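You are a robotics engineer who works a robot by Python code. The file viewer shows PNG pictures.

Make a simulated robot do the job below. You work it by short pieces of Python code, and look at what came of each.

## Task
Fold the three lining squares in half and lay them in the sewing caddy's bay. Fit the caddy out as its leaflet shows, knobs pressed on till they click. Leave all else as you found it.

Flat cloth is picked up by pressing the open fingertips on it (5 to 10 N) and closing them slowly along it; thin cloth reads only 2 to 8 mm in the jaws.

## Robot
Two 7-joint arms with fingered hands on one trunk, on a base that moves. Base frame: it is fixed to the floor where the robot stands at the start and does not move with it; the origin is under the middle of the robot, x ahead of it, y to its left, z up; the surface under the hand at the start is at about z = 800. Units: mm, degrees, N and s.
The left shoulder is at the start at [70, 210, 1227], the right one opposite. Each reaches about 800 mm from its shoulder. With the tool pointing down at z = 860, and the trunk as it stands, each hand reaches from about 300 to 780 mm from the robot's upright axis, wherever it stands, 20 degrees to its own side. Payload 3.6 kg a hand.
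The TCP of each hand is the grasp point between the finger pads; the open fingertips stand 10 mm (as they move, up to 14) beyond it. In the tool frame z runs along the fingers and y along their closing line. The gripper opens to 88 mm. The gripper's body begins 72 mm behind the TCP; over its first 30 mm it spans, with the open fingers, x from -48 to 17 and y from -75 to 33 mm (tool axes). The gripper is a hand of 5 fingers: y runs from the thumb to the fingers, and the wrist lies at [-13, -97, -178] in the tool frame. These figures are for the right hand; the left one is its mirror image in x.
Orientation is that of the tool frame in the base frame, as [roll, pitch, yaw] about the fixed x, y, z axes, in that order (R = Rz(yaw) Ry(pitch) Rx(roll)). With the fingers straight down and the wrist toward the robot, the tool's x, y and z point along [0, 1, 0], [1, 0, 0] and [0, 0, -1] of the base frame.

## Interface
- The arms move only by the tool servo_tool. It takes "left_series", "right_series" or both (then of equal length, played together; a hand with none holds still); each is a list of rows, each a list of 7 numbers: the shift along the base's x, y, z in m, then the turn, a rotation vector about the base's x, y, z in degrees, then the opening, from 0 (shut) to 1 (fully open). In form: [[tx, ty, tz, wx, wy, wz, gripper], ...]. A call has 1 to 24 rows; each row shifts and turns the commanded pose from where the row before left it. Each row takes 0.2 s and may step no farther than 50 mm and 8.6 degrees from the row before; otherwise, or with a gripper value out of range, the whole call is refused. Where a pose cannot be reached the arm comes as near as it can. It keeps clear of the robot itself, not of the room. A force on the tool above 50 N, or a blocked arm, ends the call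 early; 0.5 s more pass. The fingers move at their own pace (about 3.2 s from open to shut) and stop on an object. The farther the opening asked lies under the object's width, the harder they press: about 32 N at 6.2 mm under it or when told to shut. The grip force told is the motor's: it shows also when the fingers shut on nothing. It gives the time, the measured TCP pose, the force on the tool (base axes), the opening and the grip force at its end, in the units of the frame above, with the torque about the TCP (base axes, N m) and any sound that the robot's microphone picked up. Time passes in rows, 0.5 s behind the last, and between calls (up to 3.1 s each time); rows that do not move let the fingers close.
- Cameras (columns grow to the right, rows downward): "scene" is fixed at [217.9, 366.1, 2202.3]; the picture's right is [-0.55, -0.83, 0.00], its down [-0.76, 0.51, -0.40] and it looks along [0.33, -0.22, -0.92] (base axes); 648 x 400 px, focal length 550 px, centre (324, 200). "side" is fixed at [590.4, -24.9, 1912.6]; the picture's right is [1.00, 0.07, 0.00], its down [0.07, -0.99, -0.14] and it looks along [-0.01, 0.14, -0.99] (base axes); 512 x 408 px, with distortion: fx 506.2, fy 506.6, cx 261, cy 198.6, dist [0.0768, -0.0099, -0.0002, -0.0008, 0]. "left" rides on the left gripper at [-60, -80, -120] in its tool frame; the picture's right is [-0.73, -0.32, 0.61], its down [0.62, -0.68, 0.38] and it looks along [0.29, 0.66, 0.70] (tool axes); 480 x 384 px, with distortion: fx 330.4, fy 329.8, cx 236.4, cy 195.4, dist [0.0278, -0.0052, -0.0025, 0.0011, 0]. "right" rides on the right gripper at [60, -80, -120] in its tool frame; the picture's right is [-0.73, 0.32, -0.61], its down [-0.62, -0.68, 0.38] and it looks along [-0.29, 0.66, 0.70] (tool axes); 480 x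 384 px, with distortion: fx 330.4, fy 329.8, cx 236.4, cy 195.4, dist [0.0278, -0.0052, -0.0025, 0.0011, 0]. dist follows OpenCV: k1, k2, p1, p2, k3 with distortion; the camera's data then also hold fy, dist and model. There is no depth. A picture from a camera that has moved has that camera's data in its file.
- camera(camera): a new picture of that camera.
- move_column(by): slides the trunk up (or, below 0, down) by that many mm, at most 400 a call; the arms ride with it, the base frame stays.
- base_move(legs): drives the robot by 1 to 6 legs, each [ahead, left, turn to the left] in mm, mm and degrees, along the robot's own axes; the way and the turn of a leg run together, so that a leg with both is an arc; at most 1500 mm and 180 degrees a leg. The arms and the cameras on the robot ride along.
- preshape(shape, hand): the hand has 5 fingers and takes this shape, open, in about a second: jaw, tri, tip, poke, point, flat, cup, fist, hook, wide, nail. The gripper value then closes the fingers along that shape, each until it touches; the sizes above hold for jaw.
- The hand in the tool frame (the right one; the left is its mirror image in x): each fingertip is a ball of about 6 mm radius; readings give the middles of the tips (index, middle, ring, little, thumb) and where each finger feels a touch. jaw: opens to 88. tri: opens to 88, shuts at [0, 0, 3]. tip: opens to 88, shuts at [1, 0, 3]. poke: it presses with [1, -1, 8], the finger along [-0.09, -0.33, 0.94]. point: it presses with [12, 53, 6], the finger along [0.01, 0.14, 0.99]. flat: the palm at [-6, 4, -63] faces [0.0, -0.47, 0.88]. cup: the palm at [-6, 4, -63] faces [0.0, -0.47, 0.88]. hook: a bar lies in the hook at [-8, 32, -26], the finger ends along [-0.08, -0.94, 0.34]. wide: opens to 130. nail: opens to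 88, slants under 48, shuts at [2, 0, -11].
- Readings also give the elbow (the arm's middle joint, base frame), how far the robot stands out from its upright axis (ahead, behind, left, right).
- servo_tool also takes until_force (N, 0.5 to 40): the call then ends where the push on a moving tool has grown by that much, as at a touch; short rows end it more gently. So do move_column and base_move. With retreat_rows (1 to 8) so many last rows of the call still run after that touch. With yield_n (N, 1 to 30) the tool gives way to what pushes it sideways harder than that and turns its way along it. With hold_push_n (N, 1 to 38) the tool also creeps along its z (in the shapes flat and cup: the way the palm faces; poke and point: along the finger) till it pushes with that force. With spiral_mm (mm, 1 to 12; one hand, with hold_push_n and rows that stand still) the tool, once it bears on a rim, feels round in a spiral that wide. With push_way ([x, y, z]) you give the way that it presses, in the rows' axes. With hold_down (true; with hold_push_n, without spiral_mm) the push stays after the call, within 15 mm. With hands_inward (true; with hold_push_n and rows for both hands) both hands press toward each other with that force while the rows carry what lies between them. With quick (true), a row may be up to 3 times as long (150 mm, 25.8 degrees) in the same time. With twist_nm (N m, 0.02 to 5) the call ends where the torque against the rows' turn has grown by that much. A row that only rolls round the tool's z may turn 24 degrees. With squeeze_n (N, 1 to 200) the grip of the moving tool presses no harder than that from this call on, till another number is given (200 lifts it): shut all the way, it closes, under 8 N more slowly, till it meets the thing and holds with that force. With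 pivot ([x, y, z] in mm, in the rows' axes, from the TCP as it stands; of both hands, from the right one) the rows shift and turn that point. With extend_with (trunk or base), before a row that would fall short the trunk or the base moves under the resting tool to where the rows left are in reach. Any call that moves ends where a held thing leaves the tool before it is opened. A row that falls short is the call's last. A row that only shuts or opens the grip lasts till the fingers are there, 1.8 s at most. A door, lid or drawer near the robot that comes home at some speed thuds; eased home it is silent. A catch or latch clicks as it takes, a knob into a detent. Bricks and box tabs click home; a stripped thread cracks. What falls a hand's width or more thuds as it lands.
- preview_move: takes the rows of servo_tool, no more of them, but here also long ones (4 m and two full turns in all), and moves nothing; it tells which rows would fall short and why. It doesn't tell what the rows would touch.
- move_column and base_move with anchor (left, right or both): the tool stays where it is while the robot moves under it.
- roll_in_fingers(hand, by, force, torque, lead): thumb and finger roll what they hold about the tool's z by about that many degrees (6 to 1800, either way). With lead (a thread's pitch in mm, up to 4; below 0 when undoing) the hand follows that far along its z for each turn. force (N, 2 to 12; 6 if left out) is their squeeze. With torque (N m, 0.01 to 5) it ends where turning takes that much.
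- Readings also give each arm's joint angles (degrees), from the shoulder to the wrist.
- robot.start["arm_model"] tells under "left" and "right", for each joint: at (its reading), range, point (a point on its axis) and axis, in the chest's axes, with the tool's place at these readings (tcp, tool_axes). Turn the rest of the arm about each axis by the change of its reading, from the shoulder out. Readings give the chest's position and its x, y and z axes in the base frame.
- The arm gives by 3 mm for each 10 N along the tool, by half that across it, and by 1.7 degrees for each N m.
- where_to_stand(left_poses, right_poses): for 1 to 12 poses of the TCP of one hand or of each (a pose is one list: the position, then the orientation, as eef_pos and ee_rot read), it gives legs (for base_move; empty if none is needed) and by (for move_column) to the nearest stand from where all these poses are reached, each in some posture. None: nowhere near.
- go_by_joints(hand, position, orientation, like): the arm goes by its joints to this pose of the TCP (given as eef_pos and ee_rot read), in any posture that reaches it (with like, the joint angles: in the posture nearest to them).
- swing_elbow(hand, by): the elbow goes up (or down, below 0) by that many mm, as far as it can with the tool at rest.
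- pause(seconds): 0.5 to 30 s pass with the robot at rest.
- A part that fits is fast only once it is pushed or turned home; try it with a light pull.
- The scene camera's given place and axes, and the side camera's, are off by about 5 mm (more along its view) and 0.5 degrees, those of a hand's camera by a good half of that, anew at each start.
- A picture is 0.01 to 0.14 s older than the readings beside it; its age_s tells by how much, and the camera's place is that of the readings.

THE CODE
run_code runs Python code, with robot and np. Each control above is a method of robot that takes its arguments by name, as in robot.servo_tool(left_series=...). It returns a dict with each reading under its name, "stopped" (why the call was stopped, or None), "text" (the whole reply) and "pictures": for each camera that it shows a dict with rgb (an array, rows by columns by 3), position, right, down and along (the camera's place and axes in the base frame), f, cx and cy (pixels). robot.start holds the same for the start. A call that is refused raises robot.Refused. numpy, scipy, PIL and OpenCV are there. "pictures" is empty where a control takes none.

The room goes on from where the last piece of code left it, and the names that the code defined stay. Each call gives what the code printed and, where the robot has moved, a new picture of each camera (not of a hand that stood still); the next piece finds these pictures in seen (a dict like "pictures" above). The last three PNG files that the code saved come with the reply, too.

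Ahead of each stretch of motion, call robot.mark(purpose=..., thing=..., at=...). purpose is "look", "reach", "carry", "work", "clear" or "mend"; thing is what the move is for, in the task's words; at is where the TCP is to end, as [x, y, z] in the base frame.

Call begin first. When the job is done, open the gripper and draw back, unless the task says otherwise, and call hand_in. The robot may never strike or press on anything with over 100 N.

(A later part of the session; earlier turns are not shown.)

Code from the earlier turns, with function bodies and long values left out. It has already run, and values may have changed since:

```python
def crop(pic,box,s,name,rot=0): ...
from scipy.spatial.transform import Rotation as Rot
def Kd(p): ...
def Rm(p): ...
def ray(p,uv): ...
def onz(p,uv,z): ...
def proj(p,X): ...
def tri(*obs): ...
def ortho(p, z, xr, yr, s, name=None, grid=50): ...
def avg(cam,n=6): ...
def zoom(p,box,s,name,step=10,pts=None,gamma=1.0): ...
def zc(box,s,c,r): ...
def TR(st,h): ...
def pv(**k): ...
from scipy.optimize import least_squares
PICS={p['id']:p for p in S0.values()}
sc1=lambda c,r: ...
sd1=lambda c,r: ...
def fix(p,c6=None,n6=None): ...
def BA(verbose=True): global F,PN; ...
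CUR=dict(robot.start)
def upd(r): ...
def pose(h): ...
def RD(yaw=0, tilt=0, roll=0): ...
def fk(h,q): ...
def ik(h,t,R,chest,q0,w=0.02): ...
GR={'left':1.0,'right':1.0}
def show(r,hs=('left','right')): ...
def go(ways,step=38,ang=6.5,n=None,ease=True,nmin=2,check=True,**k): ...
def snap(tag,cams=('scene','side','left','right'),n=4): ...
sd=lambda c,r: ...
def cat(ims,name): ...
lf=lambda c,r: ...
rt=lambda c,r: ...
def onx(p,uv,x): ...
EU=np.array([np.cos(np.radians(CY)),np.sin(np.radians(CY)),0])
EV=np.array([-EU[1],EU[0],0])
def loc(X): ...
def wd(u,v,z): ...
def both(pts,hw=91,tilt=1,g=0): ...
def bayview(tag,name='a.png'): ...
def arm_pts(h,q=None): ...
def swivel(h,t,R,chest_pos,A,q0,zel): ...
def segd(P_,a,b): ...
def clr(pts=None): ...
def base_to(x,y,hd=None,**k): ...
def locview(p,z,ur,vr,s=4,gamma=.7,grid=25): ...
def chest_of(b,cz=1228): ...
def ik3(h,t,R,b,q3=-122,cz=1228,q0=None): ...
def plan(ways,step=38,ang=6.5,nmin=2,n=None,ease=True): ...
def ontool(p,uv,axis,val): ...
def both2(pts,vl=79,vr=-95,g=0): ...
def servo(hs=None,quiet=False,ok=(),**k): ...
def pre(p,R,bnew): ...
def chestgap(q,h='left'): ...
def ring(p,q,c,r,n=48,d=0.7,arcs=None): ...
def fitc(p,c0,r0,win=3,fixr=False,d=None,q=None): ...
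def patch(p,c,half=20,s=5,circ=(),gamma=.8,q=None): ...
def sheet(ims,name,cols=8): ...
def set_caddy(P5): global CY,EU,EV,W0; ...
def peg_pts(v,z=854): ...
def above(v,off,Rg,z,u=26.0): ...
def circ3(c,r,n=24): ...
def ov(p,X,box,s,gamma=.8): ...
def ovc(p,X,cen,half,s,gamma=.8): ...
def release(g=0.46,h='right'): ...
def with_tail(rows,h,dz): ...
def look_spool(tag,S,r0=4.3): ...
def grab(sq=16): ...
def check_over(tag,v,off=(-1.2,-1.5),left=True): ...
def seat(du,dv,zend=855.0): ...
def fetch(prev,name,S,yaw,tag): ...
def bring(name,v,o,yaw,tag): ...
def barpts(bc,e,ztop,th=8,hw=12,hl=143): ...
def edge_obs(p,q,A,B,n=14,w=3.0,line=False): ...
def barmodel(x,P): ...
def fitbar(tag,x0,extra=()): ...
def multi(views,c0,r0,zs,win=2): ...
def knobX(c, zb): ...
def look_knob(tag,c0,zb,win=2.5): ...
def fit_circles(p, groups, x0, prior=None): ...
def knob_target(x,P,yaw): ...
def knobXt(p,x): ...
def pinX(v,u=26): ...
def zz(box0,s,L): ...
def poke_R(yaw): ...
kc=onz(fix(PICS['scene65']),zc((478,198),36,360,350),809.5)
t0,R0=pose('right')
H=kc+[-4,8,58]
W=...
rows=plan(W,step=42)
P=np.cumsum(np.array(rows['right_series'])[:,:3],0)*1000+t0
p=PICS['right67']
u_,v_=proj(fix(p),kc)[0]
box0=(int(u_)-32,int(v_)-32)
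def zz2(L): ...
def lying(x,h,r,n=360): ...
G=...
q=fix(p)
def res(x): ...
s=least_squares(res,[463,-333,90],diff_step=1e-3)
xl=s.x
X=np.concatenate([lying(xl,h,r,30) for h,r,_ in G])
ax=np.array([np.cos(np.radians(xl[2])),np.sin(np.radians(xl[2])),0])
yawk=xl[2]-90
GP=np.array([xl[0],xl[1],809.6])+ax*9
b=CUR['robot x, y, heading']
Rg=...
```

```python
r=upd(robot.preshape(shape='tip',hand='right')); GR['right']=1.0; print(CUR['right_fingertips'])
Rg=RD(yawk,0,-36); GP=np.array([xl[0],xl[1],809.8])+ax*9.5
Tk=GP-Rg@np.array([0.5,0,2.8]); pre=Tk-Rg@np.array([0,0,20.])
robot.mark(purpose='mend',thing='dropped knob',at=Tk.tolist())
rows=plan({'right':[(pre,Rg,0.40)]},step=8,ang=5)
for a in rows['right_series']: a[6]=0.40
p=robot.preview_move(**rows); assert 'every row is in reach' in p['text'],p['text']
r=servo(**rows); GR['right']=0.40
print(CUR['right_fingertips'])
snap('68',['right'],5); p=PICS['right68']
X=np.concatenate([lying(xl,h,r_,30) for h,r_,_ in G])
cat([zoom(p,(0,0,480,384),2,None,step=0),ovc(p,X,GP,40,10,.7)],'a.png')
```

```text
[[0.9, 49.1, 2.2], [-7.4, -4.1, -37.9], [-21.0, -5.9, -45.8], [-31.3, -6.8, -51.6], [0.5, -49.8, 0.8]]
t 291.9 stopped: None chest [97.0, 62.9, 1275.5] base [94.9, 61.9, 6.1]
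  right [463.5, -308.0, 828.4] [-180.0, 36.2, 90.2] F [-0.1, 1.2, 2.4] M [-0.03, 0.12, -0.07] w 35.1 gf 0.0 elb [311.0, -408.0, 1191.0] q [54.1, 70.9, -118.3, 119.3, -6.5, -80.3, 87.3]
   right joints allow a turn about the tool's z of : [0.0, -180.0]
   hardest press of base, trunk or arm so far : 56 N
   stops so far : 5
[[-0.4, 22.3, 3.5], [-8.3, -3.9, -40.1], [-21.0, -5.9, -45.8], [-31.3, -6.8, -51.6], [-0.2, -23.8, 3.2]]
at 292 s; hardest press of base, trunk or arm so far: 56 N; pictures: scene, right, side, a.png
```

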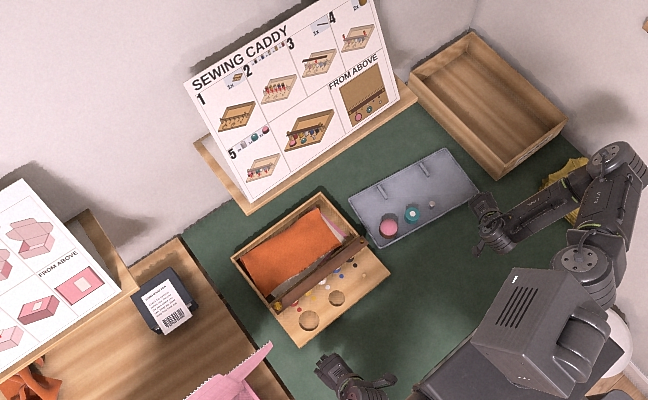

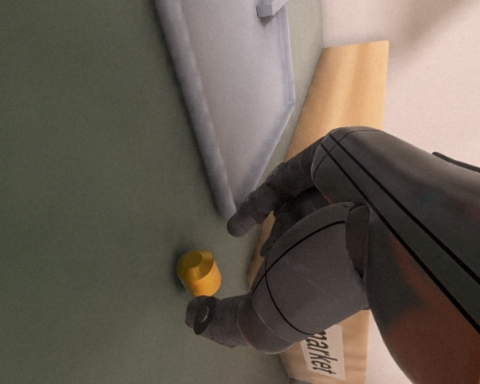

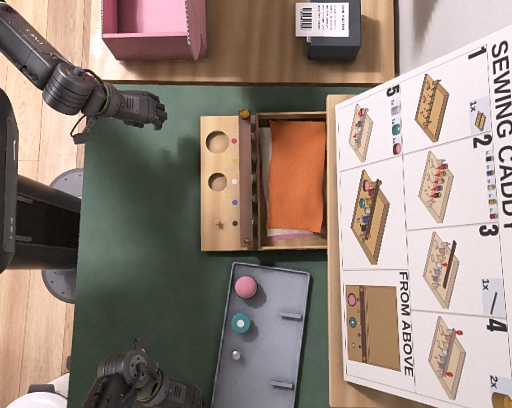

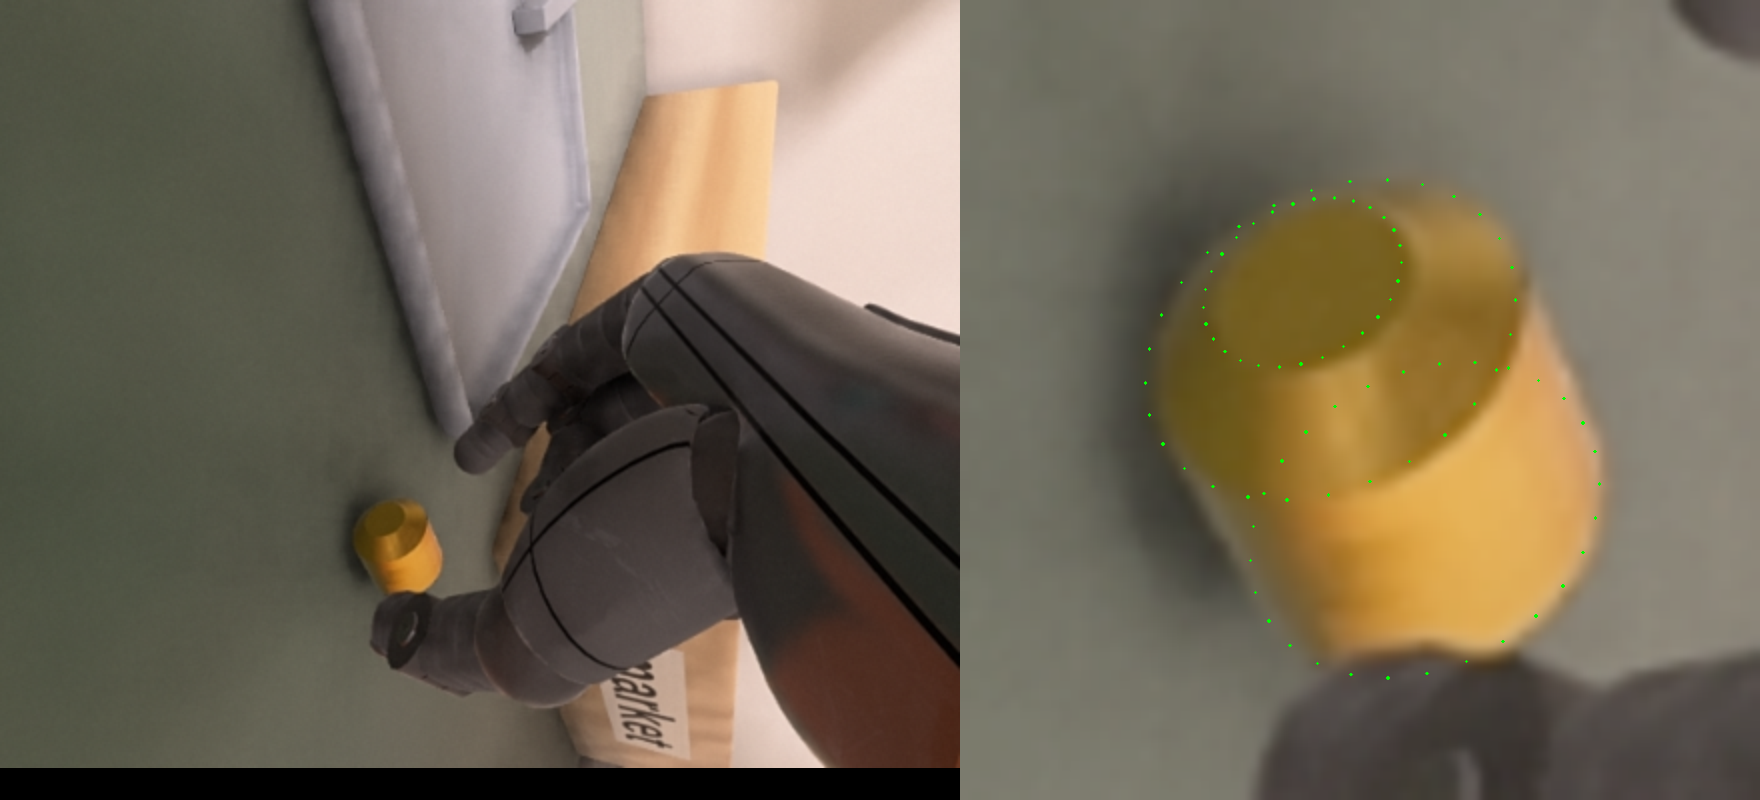

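```python
GP[2]=810.0; Tk=GP-Rg@np.array([0.2,-0.4,3.0])
r=go({'right':[(Tk,Rg,None)]},n=4)
t,R=pose('right'); print('grip point in tool',R.T@(GP-t))
assert np.abs(R.T@(GP-t)-[0.2,-0.4,3.0]).max()<1.2
grab(7); print(CUR['right_fingertips'])
snap('69',['right'],5); p=PICS['right69']
cat([zoom(p,(0,0,480,384),2,None,step=0),ovc(p,X,GP,40,10,.7)],'a.png')
```

```text
t 293.3 stopped: None chest [97.1, 62.9, 1275.5] base [94.9, 61.9, 6.1]
  right [464.1, -320.1, 812.8] [-180.0, 36.2, 90.2] F [-0.4, 0.5, 1.7] M [0.0, 0.07, -0.01] w 35.1 gf 0.1 elb [311.1, -407.0, 1187.0] q [52.5, 70.3, -118.5, 115.4, -7.8, -77.4, 89.1]
   right joints allow a turn about the tool's z of : [0.0, -190.0]
   hardest press of base, trunk or arm so far : 56 N
   stops so far : 5
grip point in tool [ 0.5 -0.8  3.1]
w 15.7 gf 7.1 touch [[0.6, 9.5, 2.9], None, None, None, [0.8, -7.5, 1.9]]
[[1.2, 12.5, 2.8], [-6.9, -3.1, -44.3], [-20.6, -6.0, -50.5], [-30.5, -6.1, -55.1], [-0.7, -12.1, 2.6]]
at 295 s; hardest press of base, trunk or arm so far: 56 N; pictures: scene, right, side, a.png
```

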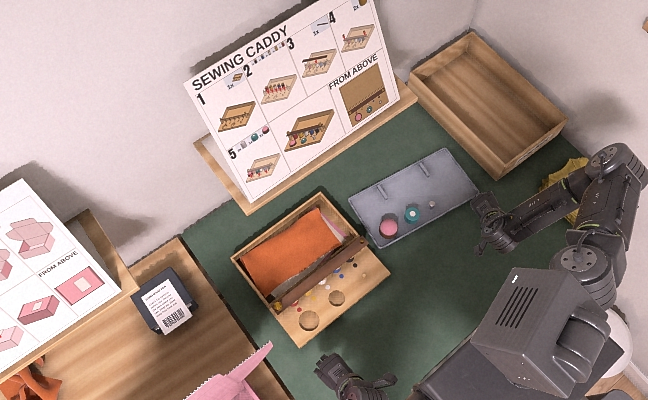

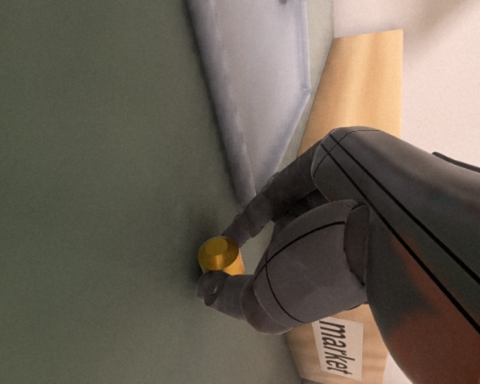

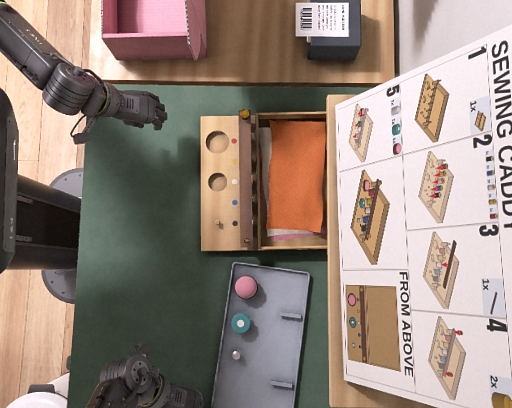

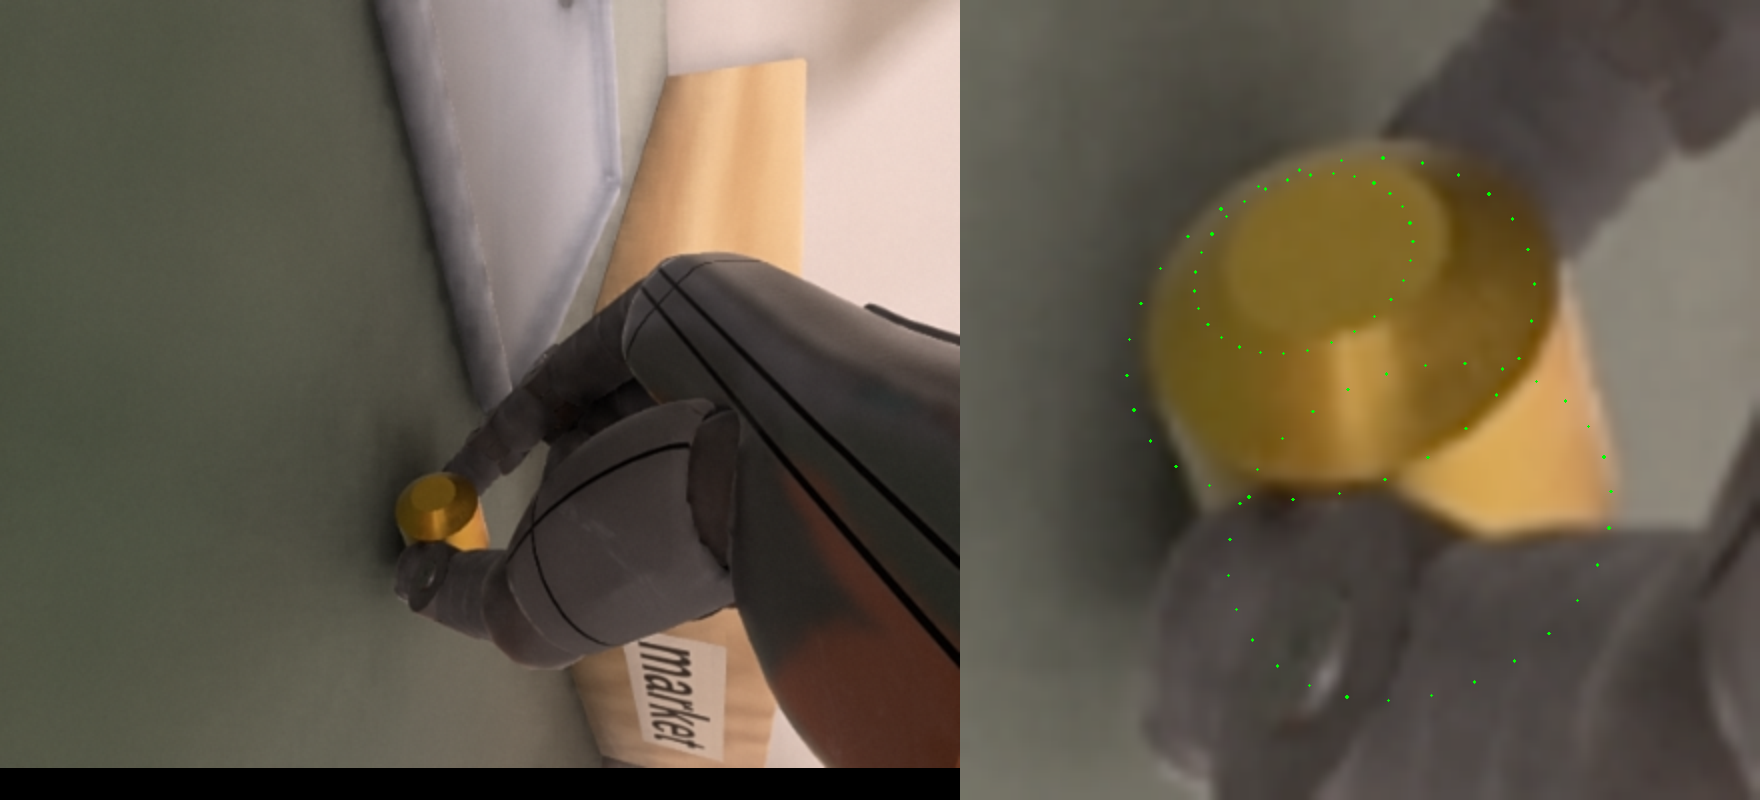

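```python
u_,v_=proj(fix(p),GP)[0]; box0=(int(u_)-40,int(v_)-40)
def zz3(L): return zz(box0,10,[(a-960,b_) for a,b_ in L])
G2=[(20.3,5,zz3([(1225,270),(1250,200),(1330,165),(1400,172),(1448,235),(1420,295),(1360,330),(1280,332),(1240,310)])),
    (16,9.5,zz3([(1145,350),(1165,270),(1230,190),(1320,148),(1420,143),(1510,185),(1558,270),(1535,355),(1470,425),(1400,468),(1300,487),(1200,455),(1160,410)])),
    (0,9.5,zz3([(1618,490),(1612,450)]))]
t,R=p['tool']; f0=R.T@(np.array([xl[0],xl[1],810.0])-t); print(f0)
def axis_of(x): return Rot.from_rotvec(np.radians([x[3],x[4],0])).as_matrix()@np.array([0,0,-1.])
x,Xf=fit_circles(p,G2,np.r_[f0,0.5,-54],prior=lambda x:[0.5*((x[:3]+9.5*axis_of(x))[1]-0.3),0.5*((x[:3]+9.5*axis_of(x))[2]-2.8)])
print('grip pt',x[:3]+9.5*axis_of(x),'axis world',R@axis_of(x))
ovc(p,Xf,GP,40,10,.7).save('a.png')
t0,R0=pose('right'); T,Rg=knob_target(x,wd(26,-133,891),33); print(T,Rot.from_matrix(Rg).as_euler('xyz',degrees=True),Rg@[0,0,1])
def slerp(Ra,Rb,s): return (Rot.from_rotvec(Rot.from_matrix(Rb@Ra.T).as_rotvec()*s)).as_matrix()@Ra
W={'right':[(t0+[0,4,24],slerp(R0,Rg,0.03),None),(np.array([478,-220,868.]),slerp(R0,Rg,0.35),None),(np.array([525,-60,908.]),slerp(R0,Rg,0.8),None),(T+[-5,-18,10],Rg,None),(T,Rg,None)]}
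rows=plan(W,step=30,ang=6); P=np.cumsum(np.array(rows['right_series'])[:,:3],0)*1000+t0; print(len(P),P.round(0))
r=pv(**rows)
```

```text
[-7.2 -0.7  8.6]
foot in tool [-6.8  0.3  9. ] tilt [ -0.3 -50.7] rms 0.35
grip pt [0.6 0.2 3. ] axis world [-0.   1.   0.1]
[560.3  33.5 901.9] [-179.6  -50.7  122.8] [-0.4  0.6 -0.6]
18 [[ 464. -318.  831.]
 [ 464. -309.  844.]
 [ 466. -294.  852.]
 [ 469. -273.  857.]
 [ 473. -251.  861.]
 [ 477. -228.  866.]
 [ 481. -207.  872.]
 [ 486. -186.  878.]
 [ 491. -164.  885.]
 [ 498. -142.  892.]
 [ 505. -119.  898.]
 [ 513.  -96.  903.]
 [ 521.  -72.  907.]
 [ 529.  -49.  909.]
 [ 539.  -26.  911.]
 [ 549.   -2.  912.]
 [ 557.   23.  910.]
 [ 560.   34.  902.]]
every row is in reach
right fingertips at the last pose, as now bent (base frame): [[569.0, 43.0, 901.0], [578.0, -2.0, 925.0], [583.0, -14.0, 917.0], [588.0, -22.0, 913.0], [549.0, 28.0, 900.0]]
at 295 s; hardest press of base, trunk or arm so far: 56 N; pictures: scene, side, a.png
```

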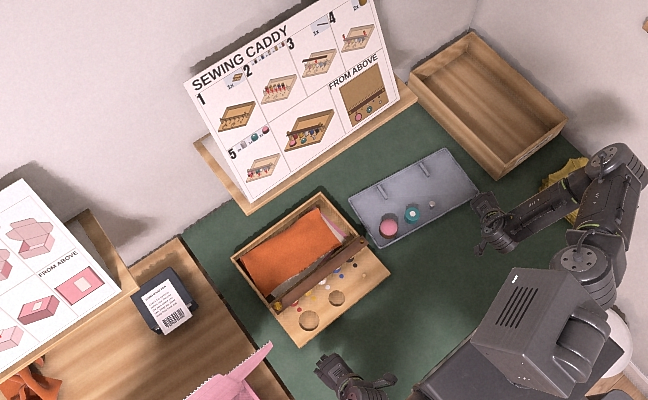

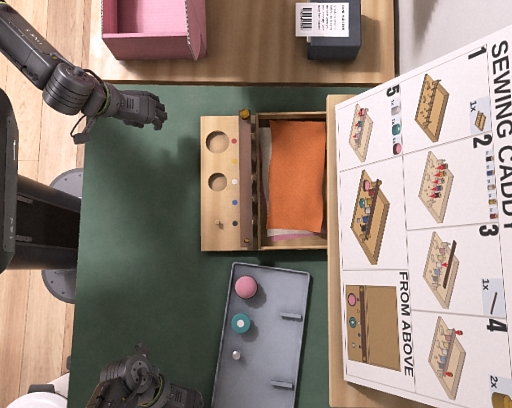

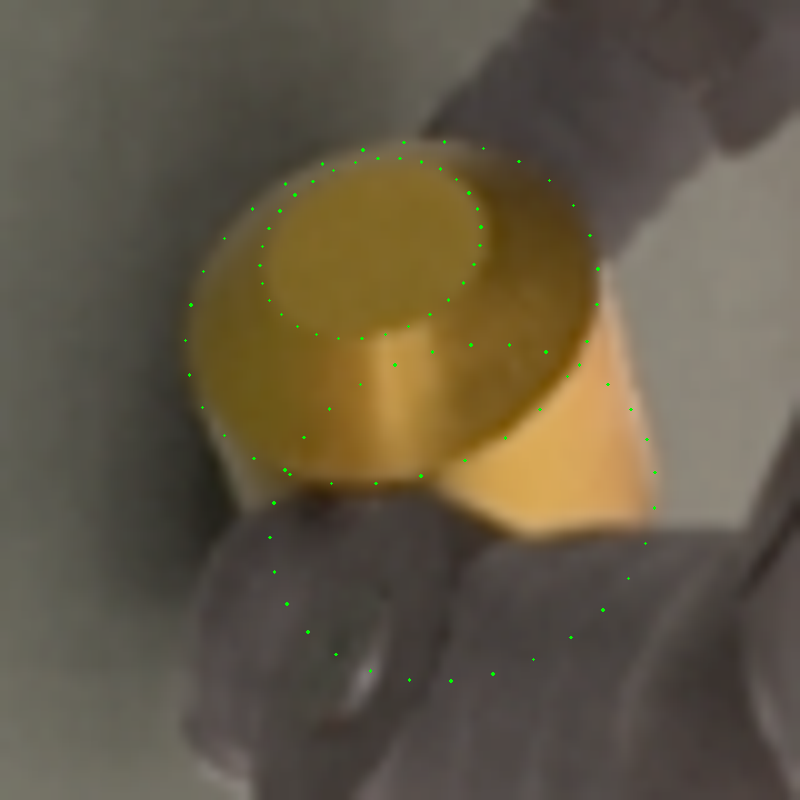

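```python
robot.mark(purpose='carry',thing='knob',at=(T-[0,0,15]).tolist())
r=servo(**rows); print(CUR['right_fingertips'])
snap('70',['right','side','scene'],6); p=PICS['right70']; t,R=pose('right'); print('foot',loc(t+R@x[:3]),R@axis_of(x))
X=np.r_[knobXt(p,x),pinX(-133)]
cat([ovc(p,X,wd(26,-133,895),50,9,.7),ovc(PICS['side70'],X[::2],wd(26,-133,895),16,25,.7)],'a.png')
```

```text
t 299.4 stopped: None chest [97.7, 63.4, 1274.7] base [94.9, 61.9, 6.1]
  right [560.5, 33.4, 901.6] [-179.8, -50.8, 122.8] F [-1.0, 0.9, -2.9] M [0.34, -0.1, -0.02] w 15.4 gf 7.1 elb [383.0, -335.0, 1139.0] q [51.3, 50.1, -86.8, 92.2, 132.7, -22.8, -17.9]
   right_touch : [[1.5, 9.5, 2.8], None, None, None, [1.2, -7.8, 2.6]]
   right joints allow a turn about the tool's z of : [30.0, -60.0]
   hardest press of base, trunk or arm so far : 56 N
   stops so far : 5
[[-0.1, 12.8, 2.6], [-6.4, -2.7, -49.3], [-22.0, -4.5, -54.7], [-31.9, -5.3, -60.6], [-0.7, -12.1, 2.6]]
foot [  26.2 -133.1  890.7] [-0. -0.  1.]
at 299 s; hardest press of base, trunk or arm so far: 56 N; pictures: scene, right, side, a.png
```

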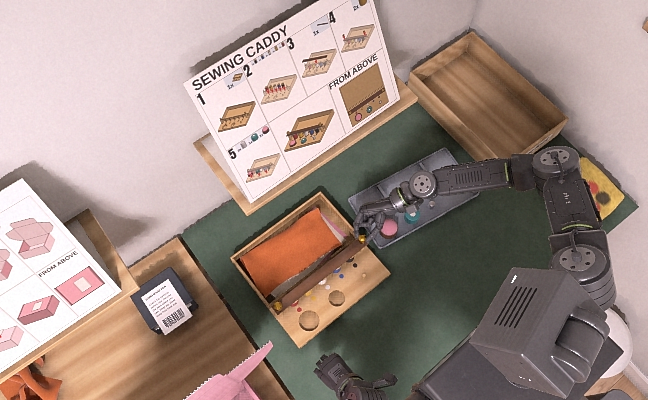

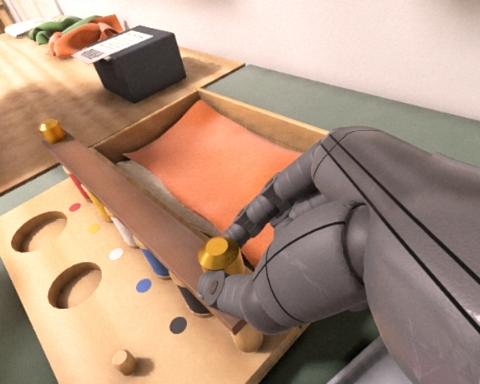

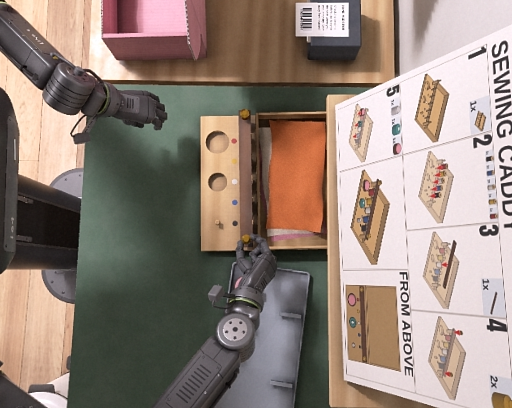

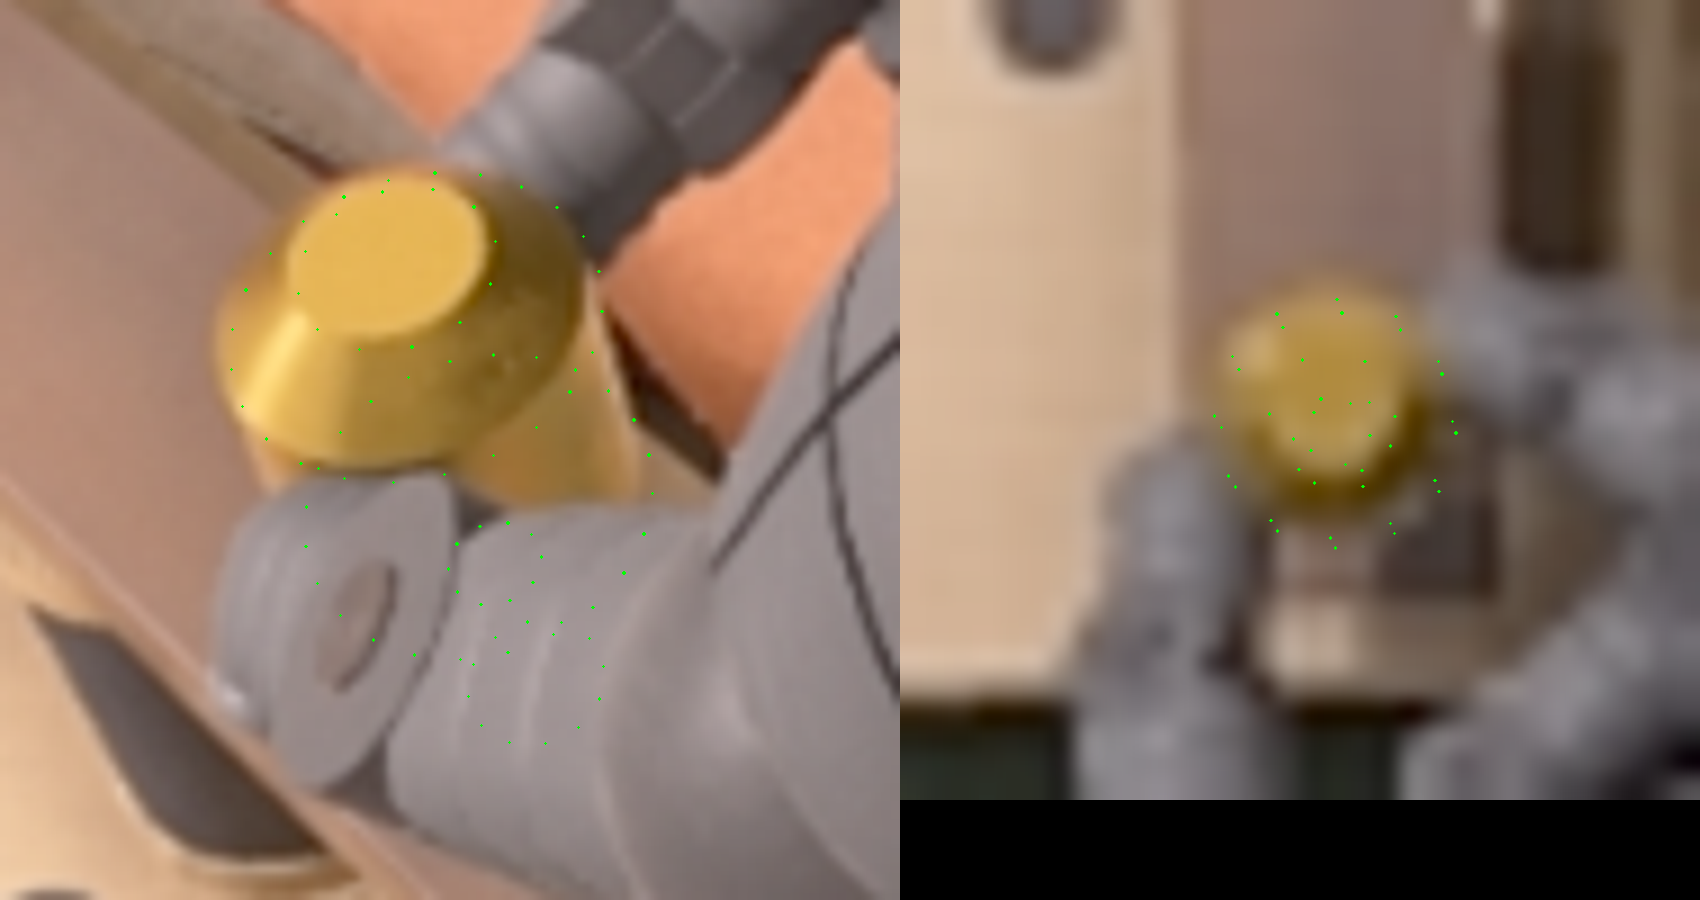

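```python
for v in (92,46,0,-46,-92): c,r_,sc,_=fitc(p,wd(0,v,820.7),6,win=2); print(v,loc(c),round(r_,1),round(sc,1))
for v in (92,46,0,-46,-92): c,r_,sc,_=fitc(PICS['side70'],wd(0,v,820.7),5.8,win=1.5); print('side',v,loc(c),round(r_,1))
u_,v_=proj(fix(p),wd(26,-133,895))[0]; box0=(int(u_)-50,int(v_)-50)
G3=[(20.3,5,zz(box0,9,[(287,265),(310,215),(365,182),(430,180),(475,205),(488,250),(460,305),(400,335),(345,338),(300,312)])),
    (16,9.5,zz(box0,9,[(216,350),(230,285),(285,215),(350,172),(430,162),(520,188),(575,245),(585,300),(560,370),(500,428),(430,462),(350,470),(270,445),(232,400)])),
    (0,9.5,zz(box0,9,[(643,480),(638,440)]))]
x2,Xf=fit_circles(p,G3,x,prior=lambda x:[0.5*((x[:3]+9.5*axis_of(x))[1]-0.3),0.5*((x[:3]+9.5*axis_of(x))[2]-2.8)])
print('foot',loc(t+R@x2[:3]),(R@axis_of(x2)).round(3),'grip',x2[:3]+9.5*axis_of(x2))
c,r_,sc,_=fitc(PICS['side70'],wd(26,-133,906.7),9.4,win=2.5); print('side rim',loc(c),r_)
cat([ovc(p,Xf,wd(26,-133,895),50,9,.7),ovc(PICS['side70'],Xf[::2],wd(26,-133,895),16,25,.7)],'a.png')
```

```text
92 [ -0.4  91.9 820.7] 5.8 8.4
46 [ -0.4  45.5 820.7] 6.1 5.0
0 [ -0.3   0.2 820.7] 5.9 7.0
-46 [ -0.3 -46.1 820.7] 5.9 9.3
-92 [ -0.3 -92.1 820.7] 5.9 11.8
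side 92 [  0.1  91.8 820.7] 5.7
side 46 [ -0.1  46.1 820.7] 5.7
side 0 [  0.    0.1 820.7] 5.8
side -46 [ -0.  -46.  820.7] 5.7
side -92 [  0.1 -92.1 820.7] 5.6
foot in tool [-5.9  0.5  9.2] tilt [ -0.4 -50.6] rms 0.32
foot [  26.1 -132.4  891.2] [-0. -0.  1.] grip [1.4 0.4 3.1]
side rim [  22.7 -130.   906.7] 8.711673118187608
at 299 s; hardest press of base, trunk or arm so far: 56 N; pictures: a.png
```

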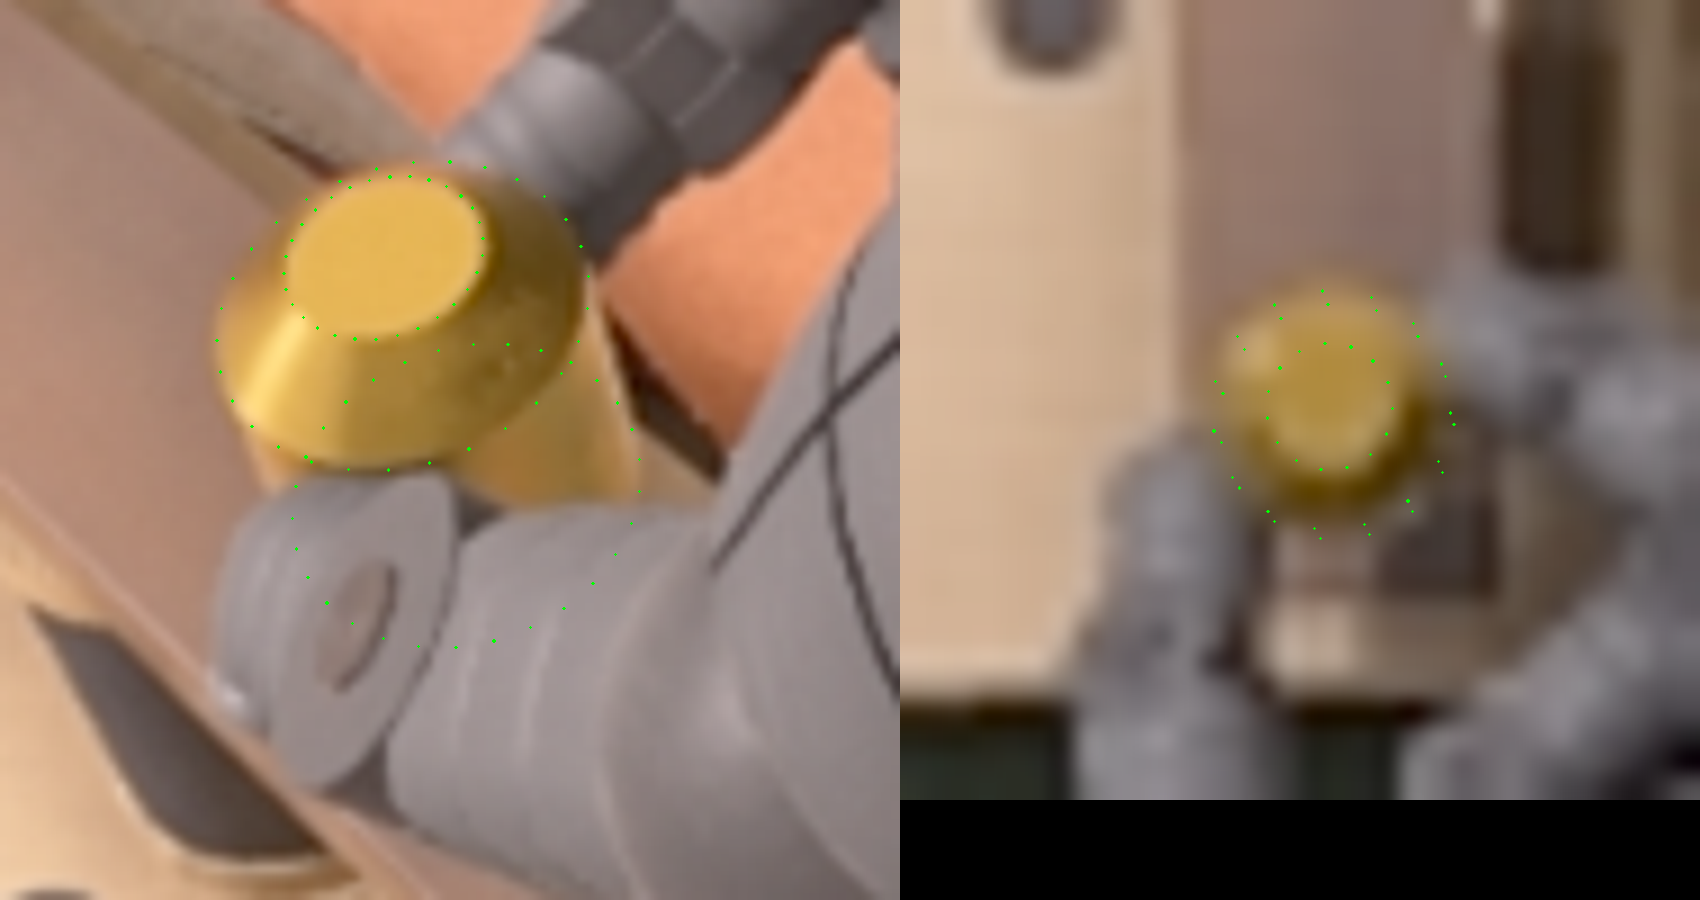

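```python
x=x2; d=-0.9*EV-0.2*EU
rows=[[d[0]/1000,d[1]/1000,-0.002,0,0,0,0.0]]+[[0,0,-0.0027,0,0,0,0.0]]*5
r=servo(right_series=rows,until_force=3.5); print(CUR['right_fingertips'])
snap('71',['right','side'],5); p=PICS['right71']; t,R=pose('right'); print('foot',loc(t+R@x[:3]))
X=np.r_[knobXt(p,x)]
cat([ovc(p,X,wd(26,-133,880),50,9,.7),ovc(PICS['side71'],X[::2],wd(26,-133,885),16,25,.7)],'a.png')
```

```text
t 301.7 stopped: None chest [97.9, 63.6, 1274.7] base [94.9, 61.9, 6.1]
  right [559.5, 32.6, 885.8] [-179.8, -50.7, 122.7] F [0.3, 2.3, -2.2] M [0.25, -0.07, -0.01] w 15.3 gf 7.0 elb [379.0, -329.9, 1128.0] q [48.3, 48.8, -84.7, 89.7, 133.3, -23.5, -20.8]
   right_touch : [[-0.1, 10.6, 3.4], None, None, None, [0.1, -8.4, 2.2]]
   right joints allow a turn about the tool's z of : [30.0, -60.0]
   hardest press of base, trunk or arm so far : 56 N
   stops so far : 5
[[-0.1, 12.8, 2.6], [-6.4, -2.7, -49.3], [-22.0, -4.5, -54.7], [-31.9, -5.3, -60.6], [-1.7, -12.2, 1.7]]
foot [  25.  -133.2  875.4]
at 302 s; hardest press of base, trunk or arm so far: 56 N; pictures: scene, right, side, a.png
```

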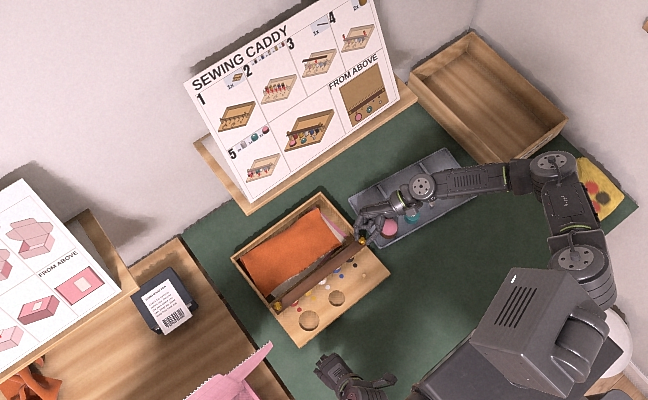

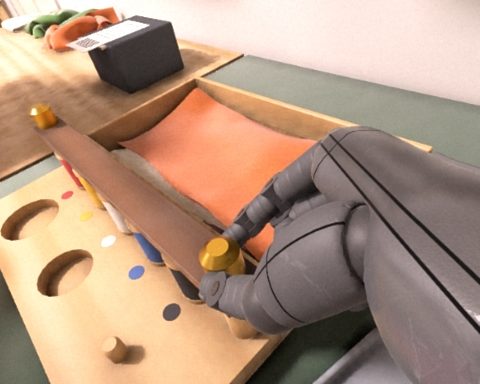

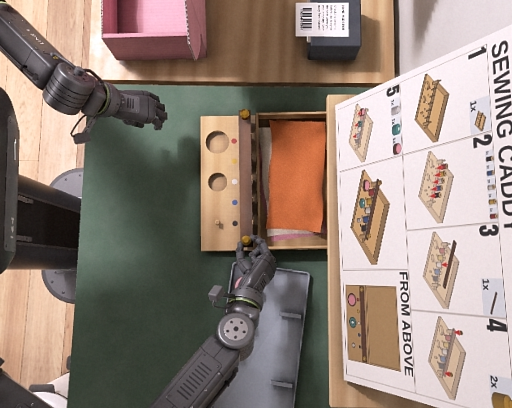

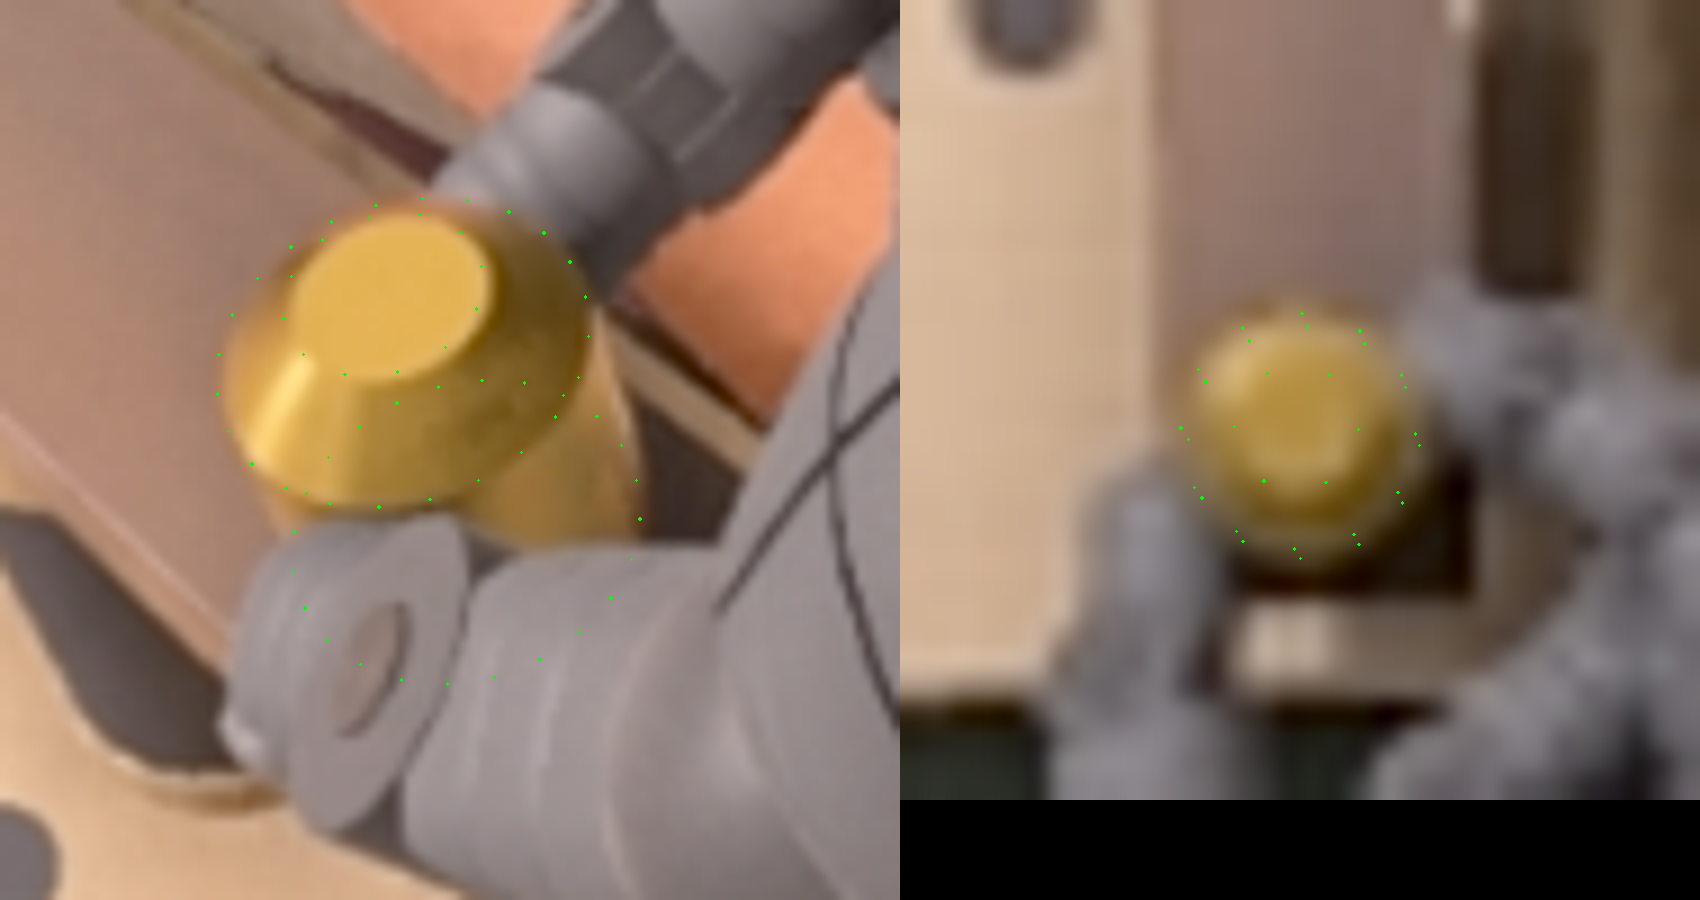

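```python
Rp=poke_R(25); BALL=np.array([1.3,3.0,3.4])
Tp=wd(26,-133,894.8+6+18)-Rp@BALL
robot.mark(purpose='reach',thing='knob',at=(Tp-[0,0,18]).tolist())
release(0.36)
t0,R0=pose('right')
rows=plan({'right':[(t0+[0,0,24],slerp(R0,Rp,0.12),None),(Tp,Rp,None)]},step=14,ang=7)
P=np.cumsum(np.array(rows['right_series'])[:,:3],0)*1000+t0; print(len(P),P.round(0))
p=robot.preview_move(**rows); assert 'every row is in reach' in p['text'],p['text']
r=servo(**rows)
r=upd(robot.preshape(shape='poke',hand='right')); print(CUR['right_fingertips'])
snap('72',['right','side'],5); p=PICS['right72']; t,R=pose('right'); print('ball',loc(t+R@BALL))
Xs=np.r_[knobX(wd(26,-133,0),872.3)]
cat([ovc(p,Xs,wd(26,-133,892),48,8)],'a.png')
```

```text
10 [[559.  32. 895.]
 [559.  32. 908.]
 [559.  32. 912.]
 [559.  32. 915.]
 [559.  32. 917.]
 [558.  32. 918.]
 [558.  32. 920.]
 [557.  33. 920.]
 [556.  33. 921.]
 [556.  33. 921.]]
t 306.6 stopped: None chest [97.3, 63.7, 1275.8] base [94.9, 61.9, 6.1]
  right [557.0, 33.1, 921.1] [160.7, -5.1, 115.8] F [-0.3, -0.3, 0.2] M [0.0, -0.01, 0.03] w 32.9 gf 0.1 elb [306.0, -319.0, 1056.0] q [20.2, 43.3, -56.7, 122.6, -1.3, -52.9, 58.3]
   right joints allow a turn about the tool's z of : [60.0, -60.0]
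   hardest press of base, trunk or arm so far : 56 N
   stops so far : 5
[[2.2, 3.3, 4.4], [-7.6, -2.9, -37.8], [-20.7, -5.8, -41.1], [-32.2, -6.9, -46.0], [7.9, 1.3, -32.8]]
ball [  26.4 -132.9  919.5]
at 308 s; hardest press of base, trunk or arm so far: 56 N; pictures: scene, right, side, a.png
```

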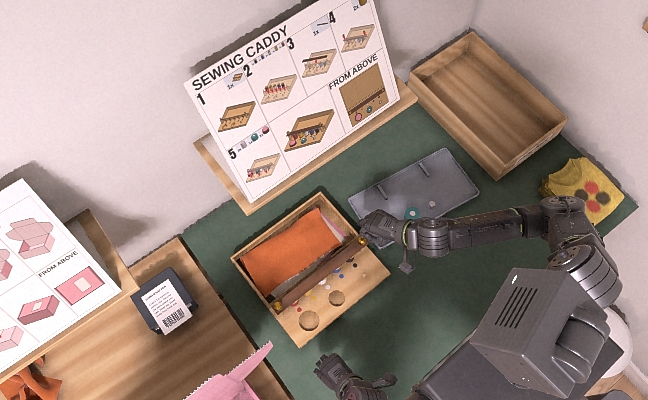

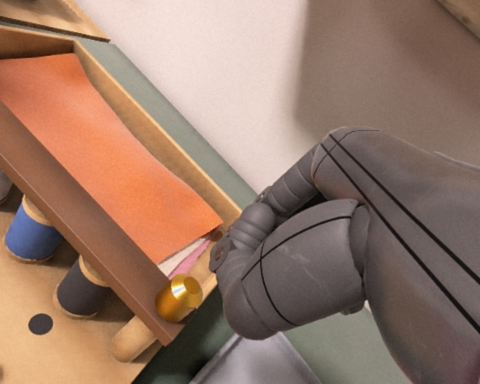

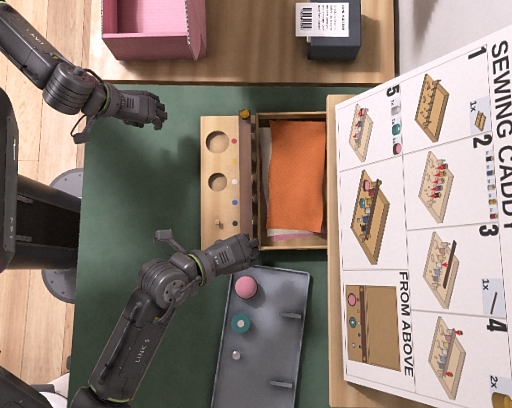

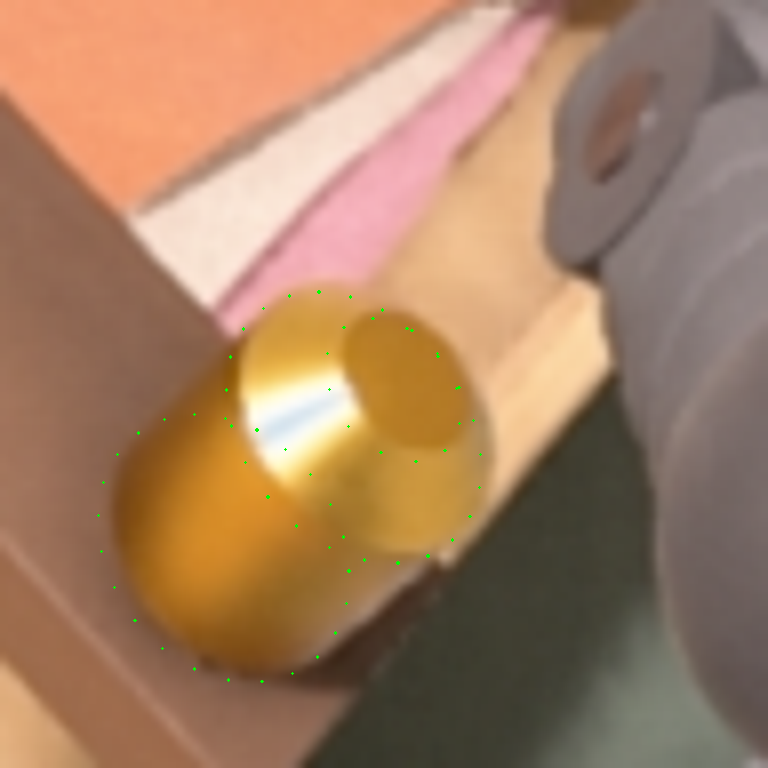

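```python
robot.mark(purpose='work',thing='knob',at=(t-[0,0,21]).tolist())
g_=GR['right']
rows=[[0,0,-0.008,0,0,0,g_],[0,0,-0.0055,0,0,0,g_],[0,0,-0.004,0,0,0,g_]]+[[0,0,-0.002,0,0,0,g_]]*8
r=servo(right_series=rows,until_force=34)
print(CUR['right_fingertips'])
snap('73',['right'],4); p=PICS['right73']; t,R=pose('right'); print('ball',loc(t+R@np.array(CUR['right_fingertips'][0])))
cat([ovc(p,Xs,wd(26,-133,890),48,8)],'a.png')
```

```text
t 311.2 stopped: None chest [93.5, 63.6, 1275.7] base [94.9, 61.9, 6.1]
  right [554.8, 33.1, 899.0] [159.8, -5.2, 116.0] F [-2.2, -1.3, 24.0] M [0.04, -0.05, 0.06] w 0.0 gf 0.0 elb [299.0, -316.0, 1050.0] q [18.2, 42.5, -57.4, 118.8, -5.4, -48.5, 60.3]
   right_touch : [[-0.1, 4.1, 8.0], None, None, None, None]
   right joints allow a turn about the tool's z of : [60.0, -320.0]
   heard : snap
   hardest press of base, trunk or arm so far : 56 N
   stops so far : 5
[[1.2, 1.1, 2.6], [-6.9, -2.6, -39.9], [-21.4, -6.0, -47.4], [-30.9, -7.3, -52.1], [5.0, -2.1, -33.5]]
ball [  22.9 -133.4  897.1]
at 311 s; hardest press of base, trunk or arm so far: 56 N; pictures: scene, right, side, a.png
```

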